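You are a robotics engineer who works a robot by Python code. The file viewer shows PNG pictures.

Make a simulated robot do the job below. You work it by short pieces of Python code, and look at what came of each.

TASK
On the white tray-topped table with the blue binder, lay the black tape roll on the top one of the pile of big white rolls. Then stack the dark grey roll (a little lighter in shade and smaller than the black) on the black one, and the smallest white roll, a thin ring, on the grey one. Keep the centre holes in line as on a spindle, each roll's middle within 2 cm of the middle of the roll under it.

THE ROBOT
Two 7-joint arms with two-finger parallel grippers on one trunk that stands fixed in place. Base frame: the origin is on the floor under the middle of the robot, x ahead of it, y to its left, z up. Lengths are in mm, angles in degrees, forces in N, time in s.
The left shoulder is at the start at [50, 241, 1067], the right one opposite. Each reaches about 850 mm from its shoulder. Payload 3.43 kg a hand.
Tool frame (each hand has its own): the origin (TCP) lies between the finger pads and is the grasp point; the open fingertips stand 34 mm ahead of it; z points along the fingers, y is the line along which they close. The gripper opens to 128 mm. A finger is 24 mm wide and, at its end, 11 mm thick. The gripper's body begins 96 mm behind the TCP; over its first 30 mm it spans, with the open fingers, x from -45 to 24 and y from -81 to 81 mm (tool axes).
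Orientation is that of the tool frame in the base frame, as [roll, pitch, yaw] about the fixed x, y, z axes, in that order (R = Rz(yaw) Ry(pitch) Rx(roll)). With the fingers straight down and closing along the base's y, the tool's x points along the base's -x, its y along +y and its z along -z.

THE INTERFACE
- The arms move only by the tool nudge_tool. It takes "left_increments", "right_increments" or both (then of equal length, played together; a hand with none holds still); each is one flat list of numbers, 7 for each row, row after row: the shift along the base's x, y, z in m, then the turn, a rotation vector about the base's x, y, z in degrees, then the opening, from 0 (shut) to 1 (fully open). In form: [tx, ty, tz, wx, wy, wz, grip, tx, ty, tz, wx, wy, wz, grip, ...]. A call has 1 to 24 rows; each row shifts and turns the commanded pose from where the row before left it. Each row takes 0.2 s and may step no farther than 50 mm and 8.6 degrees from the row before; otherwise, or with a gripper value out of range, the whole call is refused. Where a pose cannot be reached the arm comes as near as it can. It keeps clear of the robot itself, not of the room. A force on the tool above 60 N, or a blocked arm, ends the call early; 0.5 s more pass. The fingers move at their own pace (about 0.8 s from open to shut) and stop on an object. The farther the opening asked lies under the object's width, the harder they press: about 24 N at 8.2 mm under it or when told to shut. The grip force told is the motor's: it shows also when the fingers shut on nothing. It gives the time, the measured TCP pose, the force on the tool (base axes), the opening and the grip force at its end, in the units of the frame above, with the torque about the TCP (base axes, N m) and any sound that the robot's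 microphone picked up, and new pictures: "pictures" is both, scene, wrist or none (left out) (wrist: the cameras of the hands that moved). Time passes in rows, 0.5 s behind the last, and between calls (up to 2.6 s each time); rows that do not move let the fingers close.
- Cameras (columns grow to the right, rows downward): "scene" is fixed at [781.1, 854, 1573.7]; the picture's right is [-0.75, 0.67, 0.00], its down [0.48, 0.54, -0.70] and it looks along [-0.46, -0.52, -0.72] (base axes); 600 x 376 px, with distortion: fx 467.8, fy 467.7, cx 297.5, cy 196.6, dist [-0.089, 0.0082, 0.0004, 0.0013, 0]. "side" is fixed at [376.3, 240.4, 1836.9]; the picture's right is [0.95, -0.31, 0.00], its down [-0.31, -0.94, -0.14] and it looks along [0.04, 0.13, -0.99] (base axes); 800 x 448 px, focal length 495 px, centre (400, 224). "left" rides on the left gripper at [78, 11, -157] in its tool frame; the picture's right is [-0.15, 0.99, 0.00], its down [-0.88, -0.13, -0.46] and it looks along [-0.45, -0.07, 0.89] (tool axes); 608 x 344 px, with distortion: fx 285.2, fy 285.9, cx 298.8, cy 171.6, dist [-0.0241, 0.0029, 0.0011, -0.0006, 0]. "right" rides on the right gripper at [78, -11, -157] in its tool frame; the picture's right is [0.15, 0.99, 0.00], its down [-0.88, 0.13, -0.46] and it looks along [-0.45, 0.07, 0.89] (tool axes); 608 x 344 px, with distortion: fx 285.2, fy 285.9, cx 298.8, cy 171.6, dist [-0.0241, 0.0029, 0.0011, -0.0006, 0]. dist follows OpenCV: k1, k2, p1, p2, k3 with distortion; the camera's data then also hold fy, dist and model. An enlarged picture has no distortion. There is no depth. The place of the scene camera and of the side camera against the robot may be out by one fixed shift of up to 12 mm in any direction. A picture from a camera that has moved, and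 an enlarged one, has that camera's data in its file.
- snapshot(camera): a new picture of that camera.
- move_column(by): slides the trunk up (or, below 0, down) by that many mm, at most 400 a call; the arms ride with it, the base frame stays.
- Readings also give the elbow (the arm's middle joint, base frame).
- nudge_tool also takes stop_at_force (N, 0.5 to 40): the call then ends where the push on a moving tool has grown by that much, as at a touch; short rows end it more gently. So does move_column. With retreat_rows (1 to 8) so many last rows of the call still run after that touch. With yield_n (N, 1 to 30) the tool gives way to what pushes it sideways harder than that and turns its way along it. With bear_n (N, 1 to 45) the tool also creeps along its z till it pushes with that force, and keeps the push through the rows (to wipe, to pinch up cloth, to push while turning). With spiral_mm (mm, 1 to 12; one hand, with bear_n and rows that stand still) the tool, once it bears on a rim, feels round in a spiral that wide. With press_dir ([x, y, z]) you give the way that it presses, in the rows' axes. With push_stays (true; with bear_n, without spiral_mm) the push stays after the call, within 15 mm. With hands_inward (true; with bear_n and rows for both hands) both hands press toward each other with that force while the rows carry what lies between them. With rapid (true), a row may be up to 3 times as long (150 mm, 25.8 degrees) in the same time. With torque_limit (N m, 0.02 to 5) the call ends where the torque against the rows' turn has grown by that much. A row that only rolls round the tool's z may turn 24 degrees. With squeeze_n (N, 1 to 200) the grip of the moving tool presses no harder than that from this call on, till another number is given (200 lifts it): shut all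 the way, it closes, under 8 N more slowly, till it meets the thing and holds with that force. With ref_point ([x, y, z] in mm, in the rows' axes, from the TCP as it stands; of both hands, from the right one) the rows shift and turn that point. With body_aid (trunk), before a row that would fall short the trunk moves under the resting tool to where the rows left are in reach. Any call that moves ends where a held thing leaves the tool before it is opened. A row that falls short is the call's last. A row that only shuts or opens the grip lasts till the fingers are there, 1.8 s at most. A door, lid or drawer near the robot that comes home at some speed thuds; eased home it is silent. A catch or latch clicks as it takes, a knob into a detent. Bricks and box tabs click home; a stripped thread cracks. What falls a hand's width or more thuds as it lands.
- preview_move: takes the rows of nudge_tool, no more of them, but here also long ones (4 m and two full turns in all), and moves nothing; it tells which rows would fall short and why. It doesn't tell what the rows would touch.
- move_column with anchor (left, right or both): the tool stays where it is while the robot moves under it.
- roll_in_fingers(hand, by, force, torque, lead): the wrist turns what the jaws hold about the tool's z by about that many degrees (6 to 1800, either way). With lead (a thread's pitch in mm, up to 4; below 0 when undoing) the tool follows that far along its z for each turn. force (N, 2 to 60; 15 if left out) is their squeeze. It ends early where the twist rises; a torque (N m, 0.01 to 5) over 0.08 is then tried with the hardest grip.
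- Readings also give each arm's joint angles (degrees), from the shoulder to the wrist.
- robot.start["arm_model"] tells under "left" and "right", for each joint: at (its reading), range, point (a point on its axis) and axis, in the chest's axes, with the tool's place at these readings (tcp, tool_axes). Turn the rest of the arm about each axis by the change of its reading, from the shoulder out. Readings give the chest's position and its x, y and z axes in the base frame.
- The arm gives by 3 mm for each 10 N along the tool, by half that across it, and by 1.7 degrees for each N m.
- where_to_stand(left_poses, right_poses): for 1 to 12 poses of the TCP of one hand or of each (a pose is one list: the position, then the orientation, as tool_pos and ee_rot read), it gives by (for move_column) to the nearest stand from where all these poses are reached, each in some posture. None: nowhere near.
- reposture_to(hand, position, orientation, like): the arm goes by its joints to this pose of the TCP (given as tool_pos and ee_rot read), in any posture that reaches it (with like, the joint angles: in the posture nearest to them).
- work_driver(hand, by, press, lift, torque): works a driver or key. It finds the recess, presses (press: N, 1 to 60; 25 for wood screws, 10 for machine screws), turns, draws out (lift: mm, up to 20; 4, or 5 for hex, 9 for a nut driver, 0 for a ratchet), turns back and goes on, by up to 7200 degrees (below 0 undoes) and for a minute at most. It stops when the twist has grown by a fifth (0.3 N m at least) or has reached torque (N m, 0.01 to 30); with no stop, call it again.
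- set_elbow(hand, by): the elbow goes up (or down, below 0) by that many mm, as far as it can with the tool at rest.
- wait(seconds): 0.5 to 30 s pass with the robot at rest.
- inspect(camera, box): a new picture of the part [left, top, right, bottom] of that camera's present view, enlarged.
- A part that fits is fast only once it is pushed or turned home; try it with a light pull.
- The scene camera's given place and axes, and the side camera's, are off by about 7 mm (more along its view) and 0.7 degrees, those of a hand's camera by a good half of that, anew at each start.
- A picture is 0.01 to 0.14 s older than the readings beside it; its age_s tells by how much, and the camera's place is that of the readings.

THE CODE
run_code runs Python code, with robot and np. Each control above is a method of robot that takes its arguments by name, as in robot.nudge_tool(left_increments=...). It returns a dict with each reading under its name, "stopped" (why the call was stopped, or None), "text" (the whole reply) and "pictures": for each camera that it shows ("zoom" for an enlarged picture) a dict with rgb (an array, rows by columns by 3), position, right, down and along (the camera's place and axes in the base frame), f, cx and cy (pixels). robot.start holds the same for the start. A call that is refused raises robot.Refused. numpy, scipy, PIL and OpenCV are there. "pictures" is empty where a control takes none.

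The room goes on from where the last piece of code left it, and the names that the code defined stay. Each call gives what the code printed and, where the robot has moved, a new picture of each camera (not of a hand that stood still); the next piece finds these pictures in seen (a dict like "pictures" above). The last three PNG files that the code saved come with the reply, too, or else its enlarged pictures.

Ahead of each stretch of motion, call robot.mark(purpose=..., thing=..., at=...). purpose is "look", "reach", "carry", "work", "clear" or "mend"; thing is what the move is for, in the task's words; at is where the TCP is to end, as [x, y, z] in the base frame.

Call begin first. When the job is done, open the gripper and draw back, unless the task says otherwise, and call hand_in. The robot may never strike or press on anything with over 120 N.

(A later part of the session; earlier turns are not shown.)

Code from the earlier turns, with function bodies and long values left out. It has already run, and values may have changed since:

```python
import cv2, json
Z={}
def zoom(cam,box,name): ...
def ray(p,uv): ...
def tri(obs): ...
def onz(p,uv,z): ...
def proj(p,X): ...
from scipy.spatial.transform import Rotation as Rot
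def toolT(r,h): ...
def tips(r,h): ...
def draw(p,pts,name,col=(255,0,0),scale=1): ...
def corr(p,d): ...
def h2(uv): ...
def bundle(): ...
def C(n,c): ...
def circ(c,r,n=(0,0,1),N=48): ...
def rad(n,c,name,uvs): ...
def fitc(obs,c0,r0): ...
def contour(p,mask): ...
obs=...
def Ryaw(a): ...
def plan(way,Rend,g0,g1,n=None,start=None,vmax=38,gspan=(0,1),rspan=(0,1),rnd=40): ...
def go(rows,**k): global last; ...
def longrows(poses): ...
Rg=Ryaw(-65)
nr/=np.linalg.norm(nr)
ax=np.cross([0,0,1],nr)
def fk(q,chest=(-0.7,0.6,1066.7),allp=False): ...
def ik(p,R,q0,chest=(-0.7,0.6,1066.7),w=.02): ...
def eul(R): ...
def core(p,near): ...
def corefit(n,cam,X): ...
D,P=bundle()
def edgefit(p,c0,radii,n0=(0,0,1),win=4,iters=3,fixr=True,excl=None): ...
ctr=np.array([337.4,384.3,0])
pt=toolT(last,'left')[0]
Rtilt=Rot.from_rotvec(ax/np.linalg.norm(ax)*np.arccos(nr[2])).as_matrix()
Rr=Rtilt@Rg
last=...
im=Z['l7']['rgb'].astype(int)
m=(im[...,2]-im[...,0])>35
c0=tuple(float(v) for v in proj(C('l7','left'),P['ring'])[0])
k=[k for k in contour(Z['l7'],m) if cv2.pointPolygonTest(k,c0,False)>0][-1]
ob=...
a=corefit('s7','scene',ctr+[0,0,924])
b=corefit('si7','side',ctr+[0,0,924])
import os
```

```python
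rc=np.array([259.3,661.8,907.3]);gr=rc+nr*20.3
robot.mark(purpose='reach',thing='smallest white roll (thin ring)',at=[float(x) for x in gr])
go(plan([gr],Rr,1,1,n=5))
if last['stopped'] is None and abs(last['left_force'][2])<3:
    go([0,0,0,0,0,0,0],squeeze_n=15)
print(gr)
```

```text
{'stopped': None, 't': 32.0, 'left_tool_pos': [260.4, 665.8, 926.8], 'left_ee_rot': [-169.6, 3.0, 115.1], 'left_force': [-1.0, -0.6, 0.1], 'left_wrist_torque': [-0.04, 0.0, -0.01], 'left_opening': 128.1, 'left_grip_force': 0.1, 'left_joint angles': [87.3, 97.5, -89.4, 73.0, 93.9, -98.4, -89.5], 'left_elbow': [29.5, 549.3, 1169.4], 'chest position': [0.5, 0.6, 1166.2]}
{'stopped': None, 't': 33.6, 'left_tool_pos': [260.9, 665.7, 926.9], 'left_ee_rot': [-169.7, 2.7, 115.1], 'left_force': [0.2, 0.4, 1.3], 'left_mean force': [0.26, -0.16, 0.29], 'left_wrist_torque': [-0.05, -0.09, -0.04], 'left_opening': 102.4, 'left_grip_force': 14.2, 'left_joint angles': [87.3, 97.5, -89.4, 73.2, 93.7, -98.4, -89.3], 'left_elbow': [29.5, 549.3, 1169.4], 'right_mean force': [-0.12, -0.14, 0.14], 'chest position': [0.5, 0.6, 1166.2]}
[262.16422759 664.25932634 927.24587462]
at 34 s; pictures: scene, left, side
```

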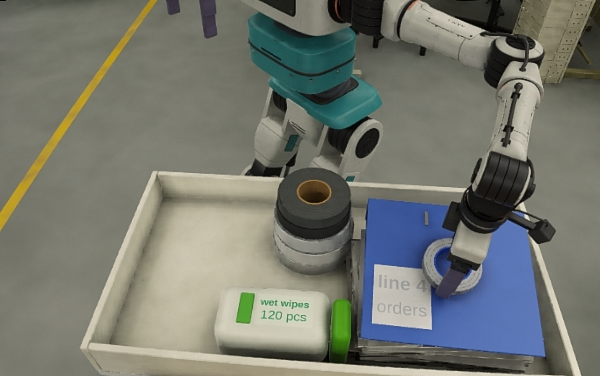

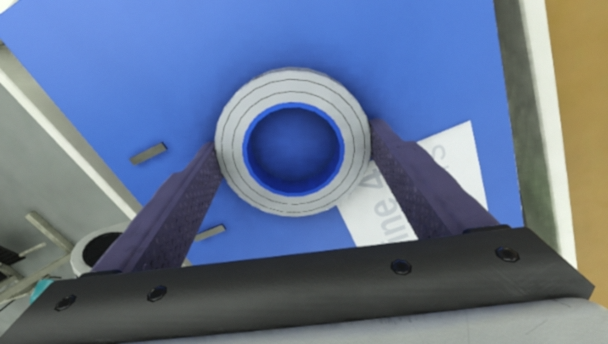

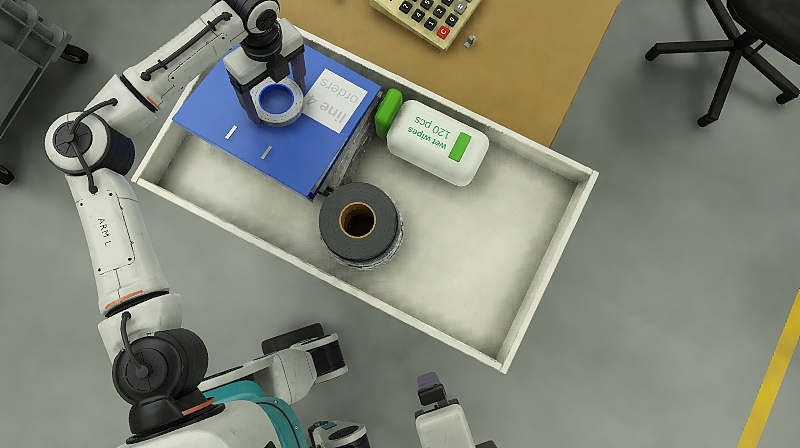

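```python
p0,Rt=toolT(last,'left');off=Rt.T@(rc-p0);off[1]=0;print(off)
pr=np.array([337.1,384.4,925+18.5])-Rg@off
rows=plan([p0+nr*52,pr+[0,0,34],pr+[0,0,8]],Rg,0,0,n=16,rnd=22,rspan=(.1,.75))
pv=robot.preview_move(left_increments=rows)['text'];print(pv)
if 'every row' in pv:
    robot.mark(purpose='carry',thing='smallest white roll (thin ring)',at=[float(x) for x in pr])
    go(rows)
print(pr)
zoom('scene',[255,145,375,285],'s8');pt,Rt=toolT(last,'left');draw(C('s8','scene'),np.vstack([circ(pt+Rt@off,52.3),circ([337.1,384.4,925],71.3)]),'s8',scale=2)
```

```text
[-1.92654562  0.         19.94984257]
every row is in reach
{'stopped': None, 't': 37.1, 'left_tool_pos': [336.3, 385.4, 971.0], 'left_ee_rot': [-179.9, 0.2, 115.1], 'left_force': [-0.7, 0.2, -2.3], 'left_wrist_torque': [0.01, 0.0, 0.07], 'left_opening': 102.3, 'left_grip_force': 14.1, 'left_joint angles': [90.4, 86.8, -82.4, 123.7, 94.7, -96.5, -27.7], 'left_elbow': [86.7, 550.2, 1172.7], 'chest position': [0.7, -0.4, 1167.0]}
[336.28580664 386.1460433  963.44984257]
s8 {'position': array([ 781.1,  854. , 1573.7]), 'right': array([-0.7454,  0.6667,  0.    ]), 'down': array([ 0.4786,  0.5351, -0.6961]), 'along': array([-0.4641, -0.5188, -0.718 ]), 'f': 1252.2, 'cx': 252.9, 'cy': 138.6, 'age_s': 0.037, 'rgb': (377, 600, 3)}
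at 37 s; pictures: scene, left, side, s8.png
```

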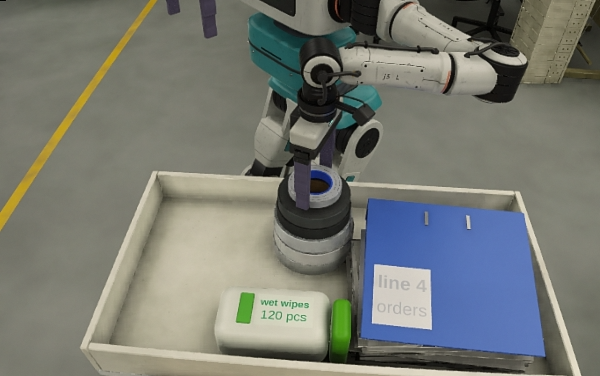

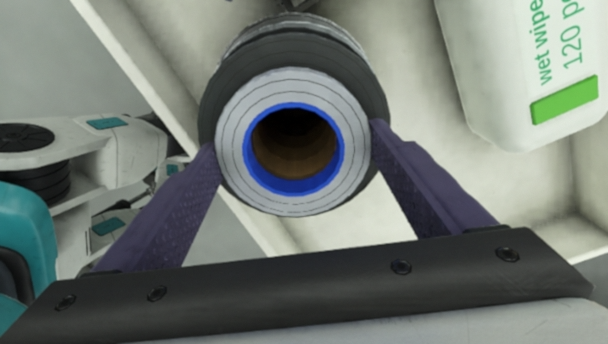

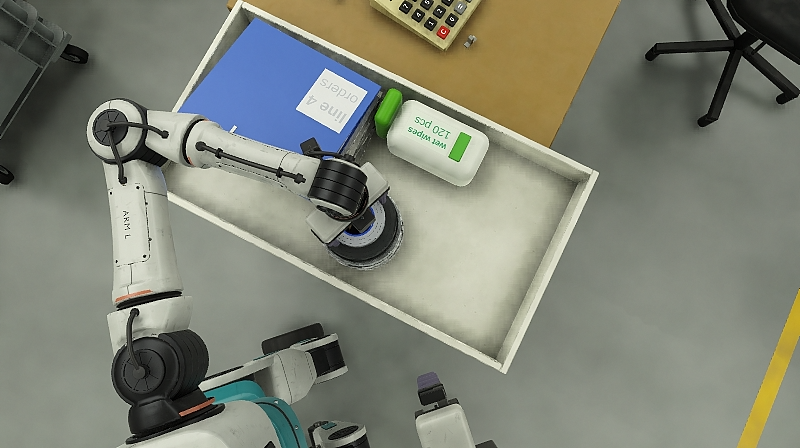

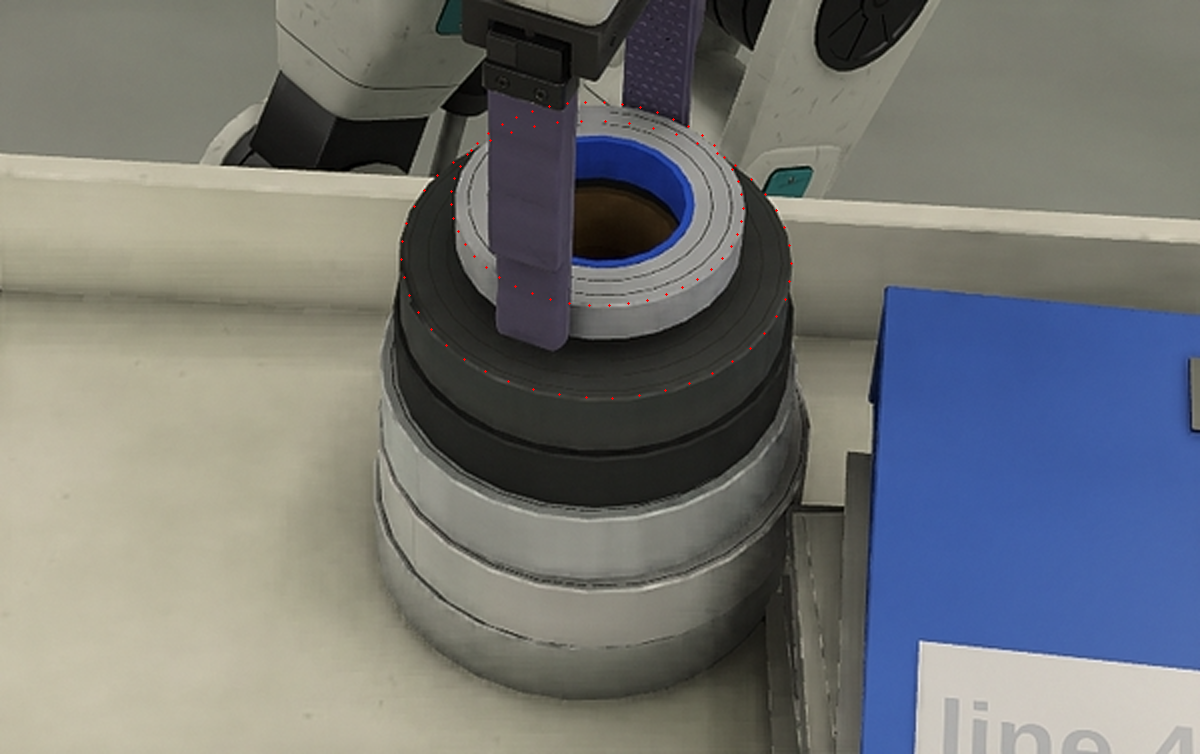

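```python
go([0,0,-.0017,0,0,0,0]*7,stop_at_force=3)
```

```text
{'stopped': "stopped in row 7 (left hand): the force on the tool changed by as much as was asked; the commanded pose now lies on the row's line, as far along as the tool got", 't': 39.0, 'left_tool_pos': [336.8, 386.2, 963.7], 'left_ee_rot': [-179.9, 0.2, 115.1], 'left_force': [0.0, -0.1, -1.3], 'left_wrist_torque': [-0.03, 0.02, -0.01], 'left_opening': 102.3, 'left_grip_force': 13.9, 'left_joint angles': [89.4, 87.1, -82.9, 123.8, 93.8, -95.3, -28.0], 'left_elbow': [87.5, 551.8, 1172.1], 'chest position': [0.7, -0.5, 1167.0]}
at 39 s; pictures: scene, left, side
```

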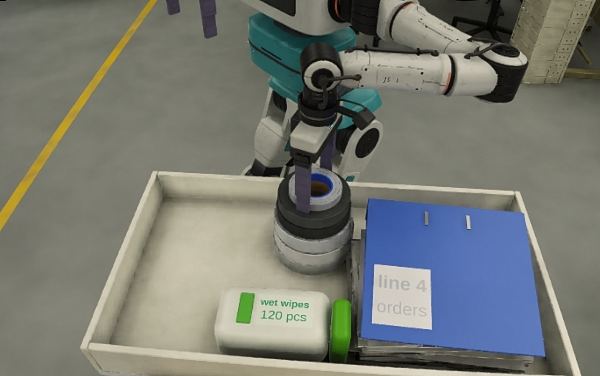

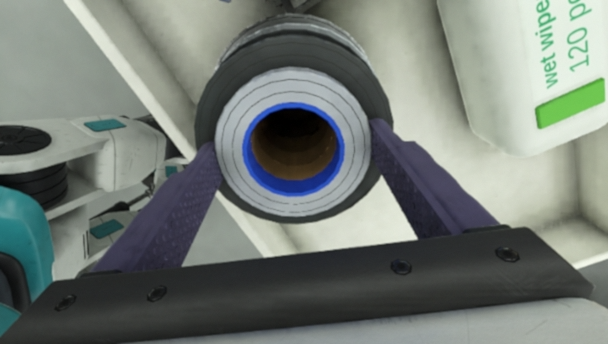

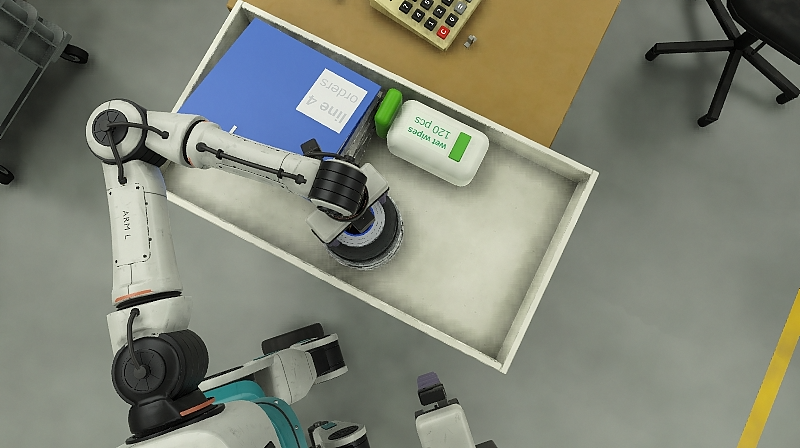

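```python
pt=toolT(last,'left')[0];end=pt+[-75,15,90]
rows=plan([pt+[0,0,62],end],Rg,1,1,n=8,rnd=28)
pv=robot.preview_move(left_increments=rows)['text'];print(pv)
if 'every row' in pv:
    robot.mark(purpose='clear',thing='smallest white roll (thin ring)',at=[float(x) for x in end])
    go([0,0,0,0,0,0,1])
    if last['left_opening']>122: go(rows)
```

```text
every row is in reach
{'stopped': None, 't': 39.7, 'left_tool_pos': [336.2, 385.3, 962.9], 'left_ee_rot': [-179.9, 0.2, 115.1], 'left_force': [-0.5, -0.4, 0.2], 'left_mean force': [-0.31, 0.06, -0.07], 'left_wrist_torque': [0.0, 0.02, -0.02], 'left_opening': 127.9, 'left_grip_force': 0.1, 'left_joint angles': [89.3, 87.1, -82.9, 124.0, 93.7, -95.2, -27.9], 'left_elbow': [87.5, 551.8, 1172.1], 'right_mean force': [-0.14, 0.15, -0.1], 'chest position': [0.6, -0.5, 1167.0]}
{'stopped': None, 't': 41.6, 'left_tool_pos': [261.1, 399.4, 1053.7], 'left_ee_rot': [-179.9, -0.1, 114.7], 'left_force': [0.2, 0.0, -0.3], 'left_wrist_torque': [-0.01, -0.04, 0.02], 'left_opening': 127.9, 'left_grip_force': 0.1, 'left_joint angles': [98.3, 97.0, -69.7, 130.8, 108.8, -112.0, -28.1], 'left_elbow': [29.8, 549.6, 1172.7], 'chest position': [0.6, -0.6, 1167.0]}
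at 42 s; pictures: scene, left, side
```

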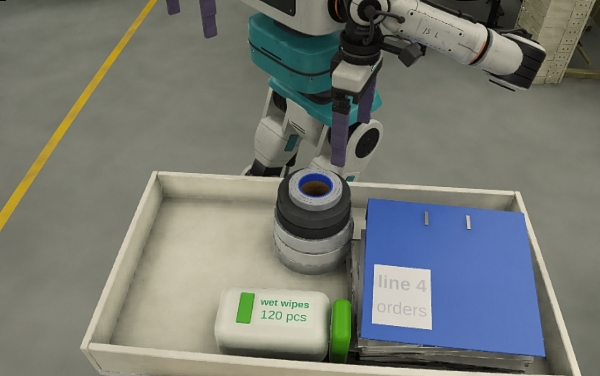

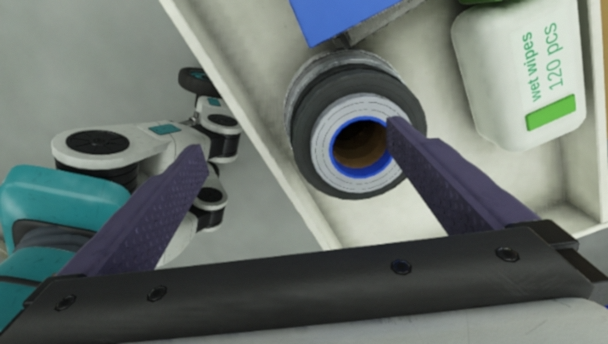

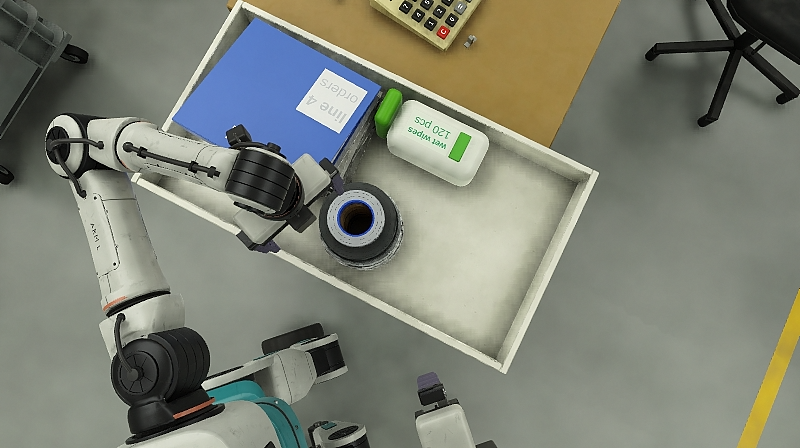

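```python
zoom('scene',[255,150,375,285],'s9');zoom('side',[305,170,420,280],'si9')
ob=[]
for n,c in(('s9','scene'),('si9','side')):
    im=Z[n]['rgb'].astype(int);m=(im[...,2]-im[...,0])>45
    c0=tuple(float(v) for v in proj(C(n,c),[337,384,943])[0])
    k=[k for k in contour(Z[n],m) if cv2.pointPolygonTest(k,c0,False)>0][0];ob.append((C(n,c),0,k[::6,0]))
print('ring',fitc(ob,[337,384,943],[34])[0])
pts=np.vstack([circ([337.6,383.5,z],r) for z,r in((869,80),(897,74.5),(925,71.3),(943.5,52.3))])
draw(C('s9','scene'),pts,'s9',scale=2)
```

```text
s9 {'position': array([ 781.1,  854. , 1573.7]), 'right': array([-0.7454,  0.6667,  0.    ]), 'down': array([ 0.4786,  0.5351, -0.6961]), 'along': array([-0.4641, -0.5188, -0.718 ]), 'f': 1298.6, 'cx': 251.1, 'cy': 129.8, 'age_s': 0.044, 'rgb': (377, 600, 3)}
si9 {'position': array([ 376.3,  240.4, 1836.9]), 'right': array([ 0.9513, -0.3084,  0.    ]), 'down': array([-0.3055, -0.9425, -0.1357]), 'along': array([ 0.0418,  0.1291, -0.9907]), 'f': 2015.7, 'cx': 552.7, 'cy': 219.9, 'age_s': 0.045, 'rgb': (448, 800, 3)}
ring [ 3.35691e+02  3.85960e+02  9.43775e+02 -2.00000e-03 -4.00000e-03
  3.38300e+01]
at 42 s; pictures: si9.png, s9.png
```

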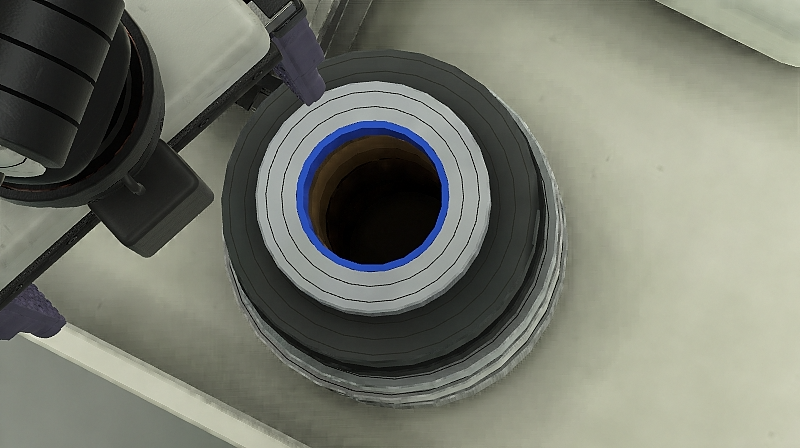

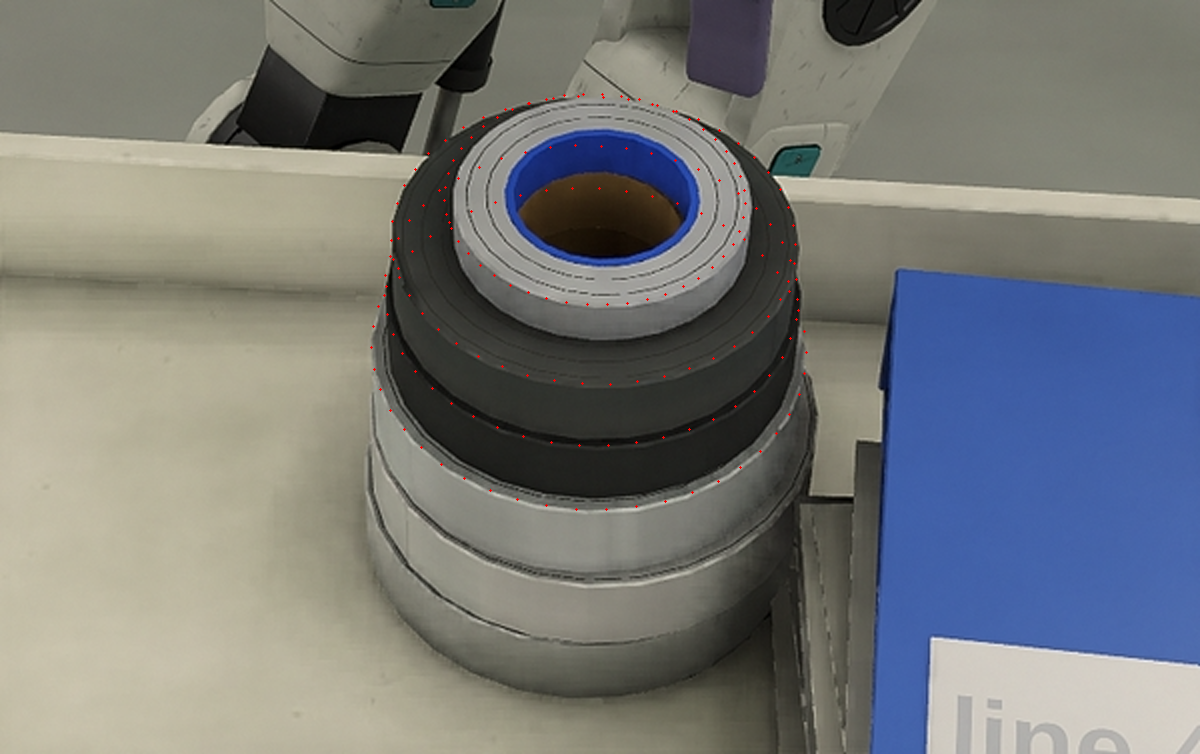

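Request:
hand_in()

```text
Handed in.
```

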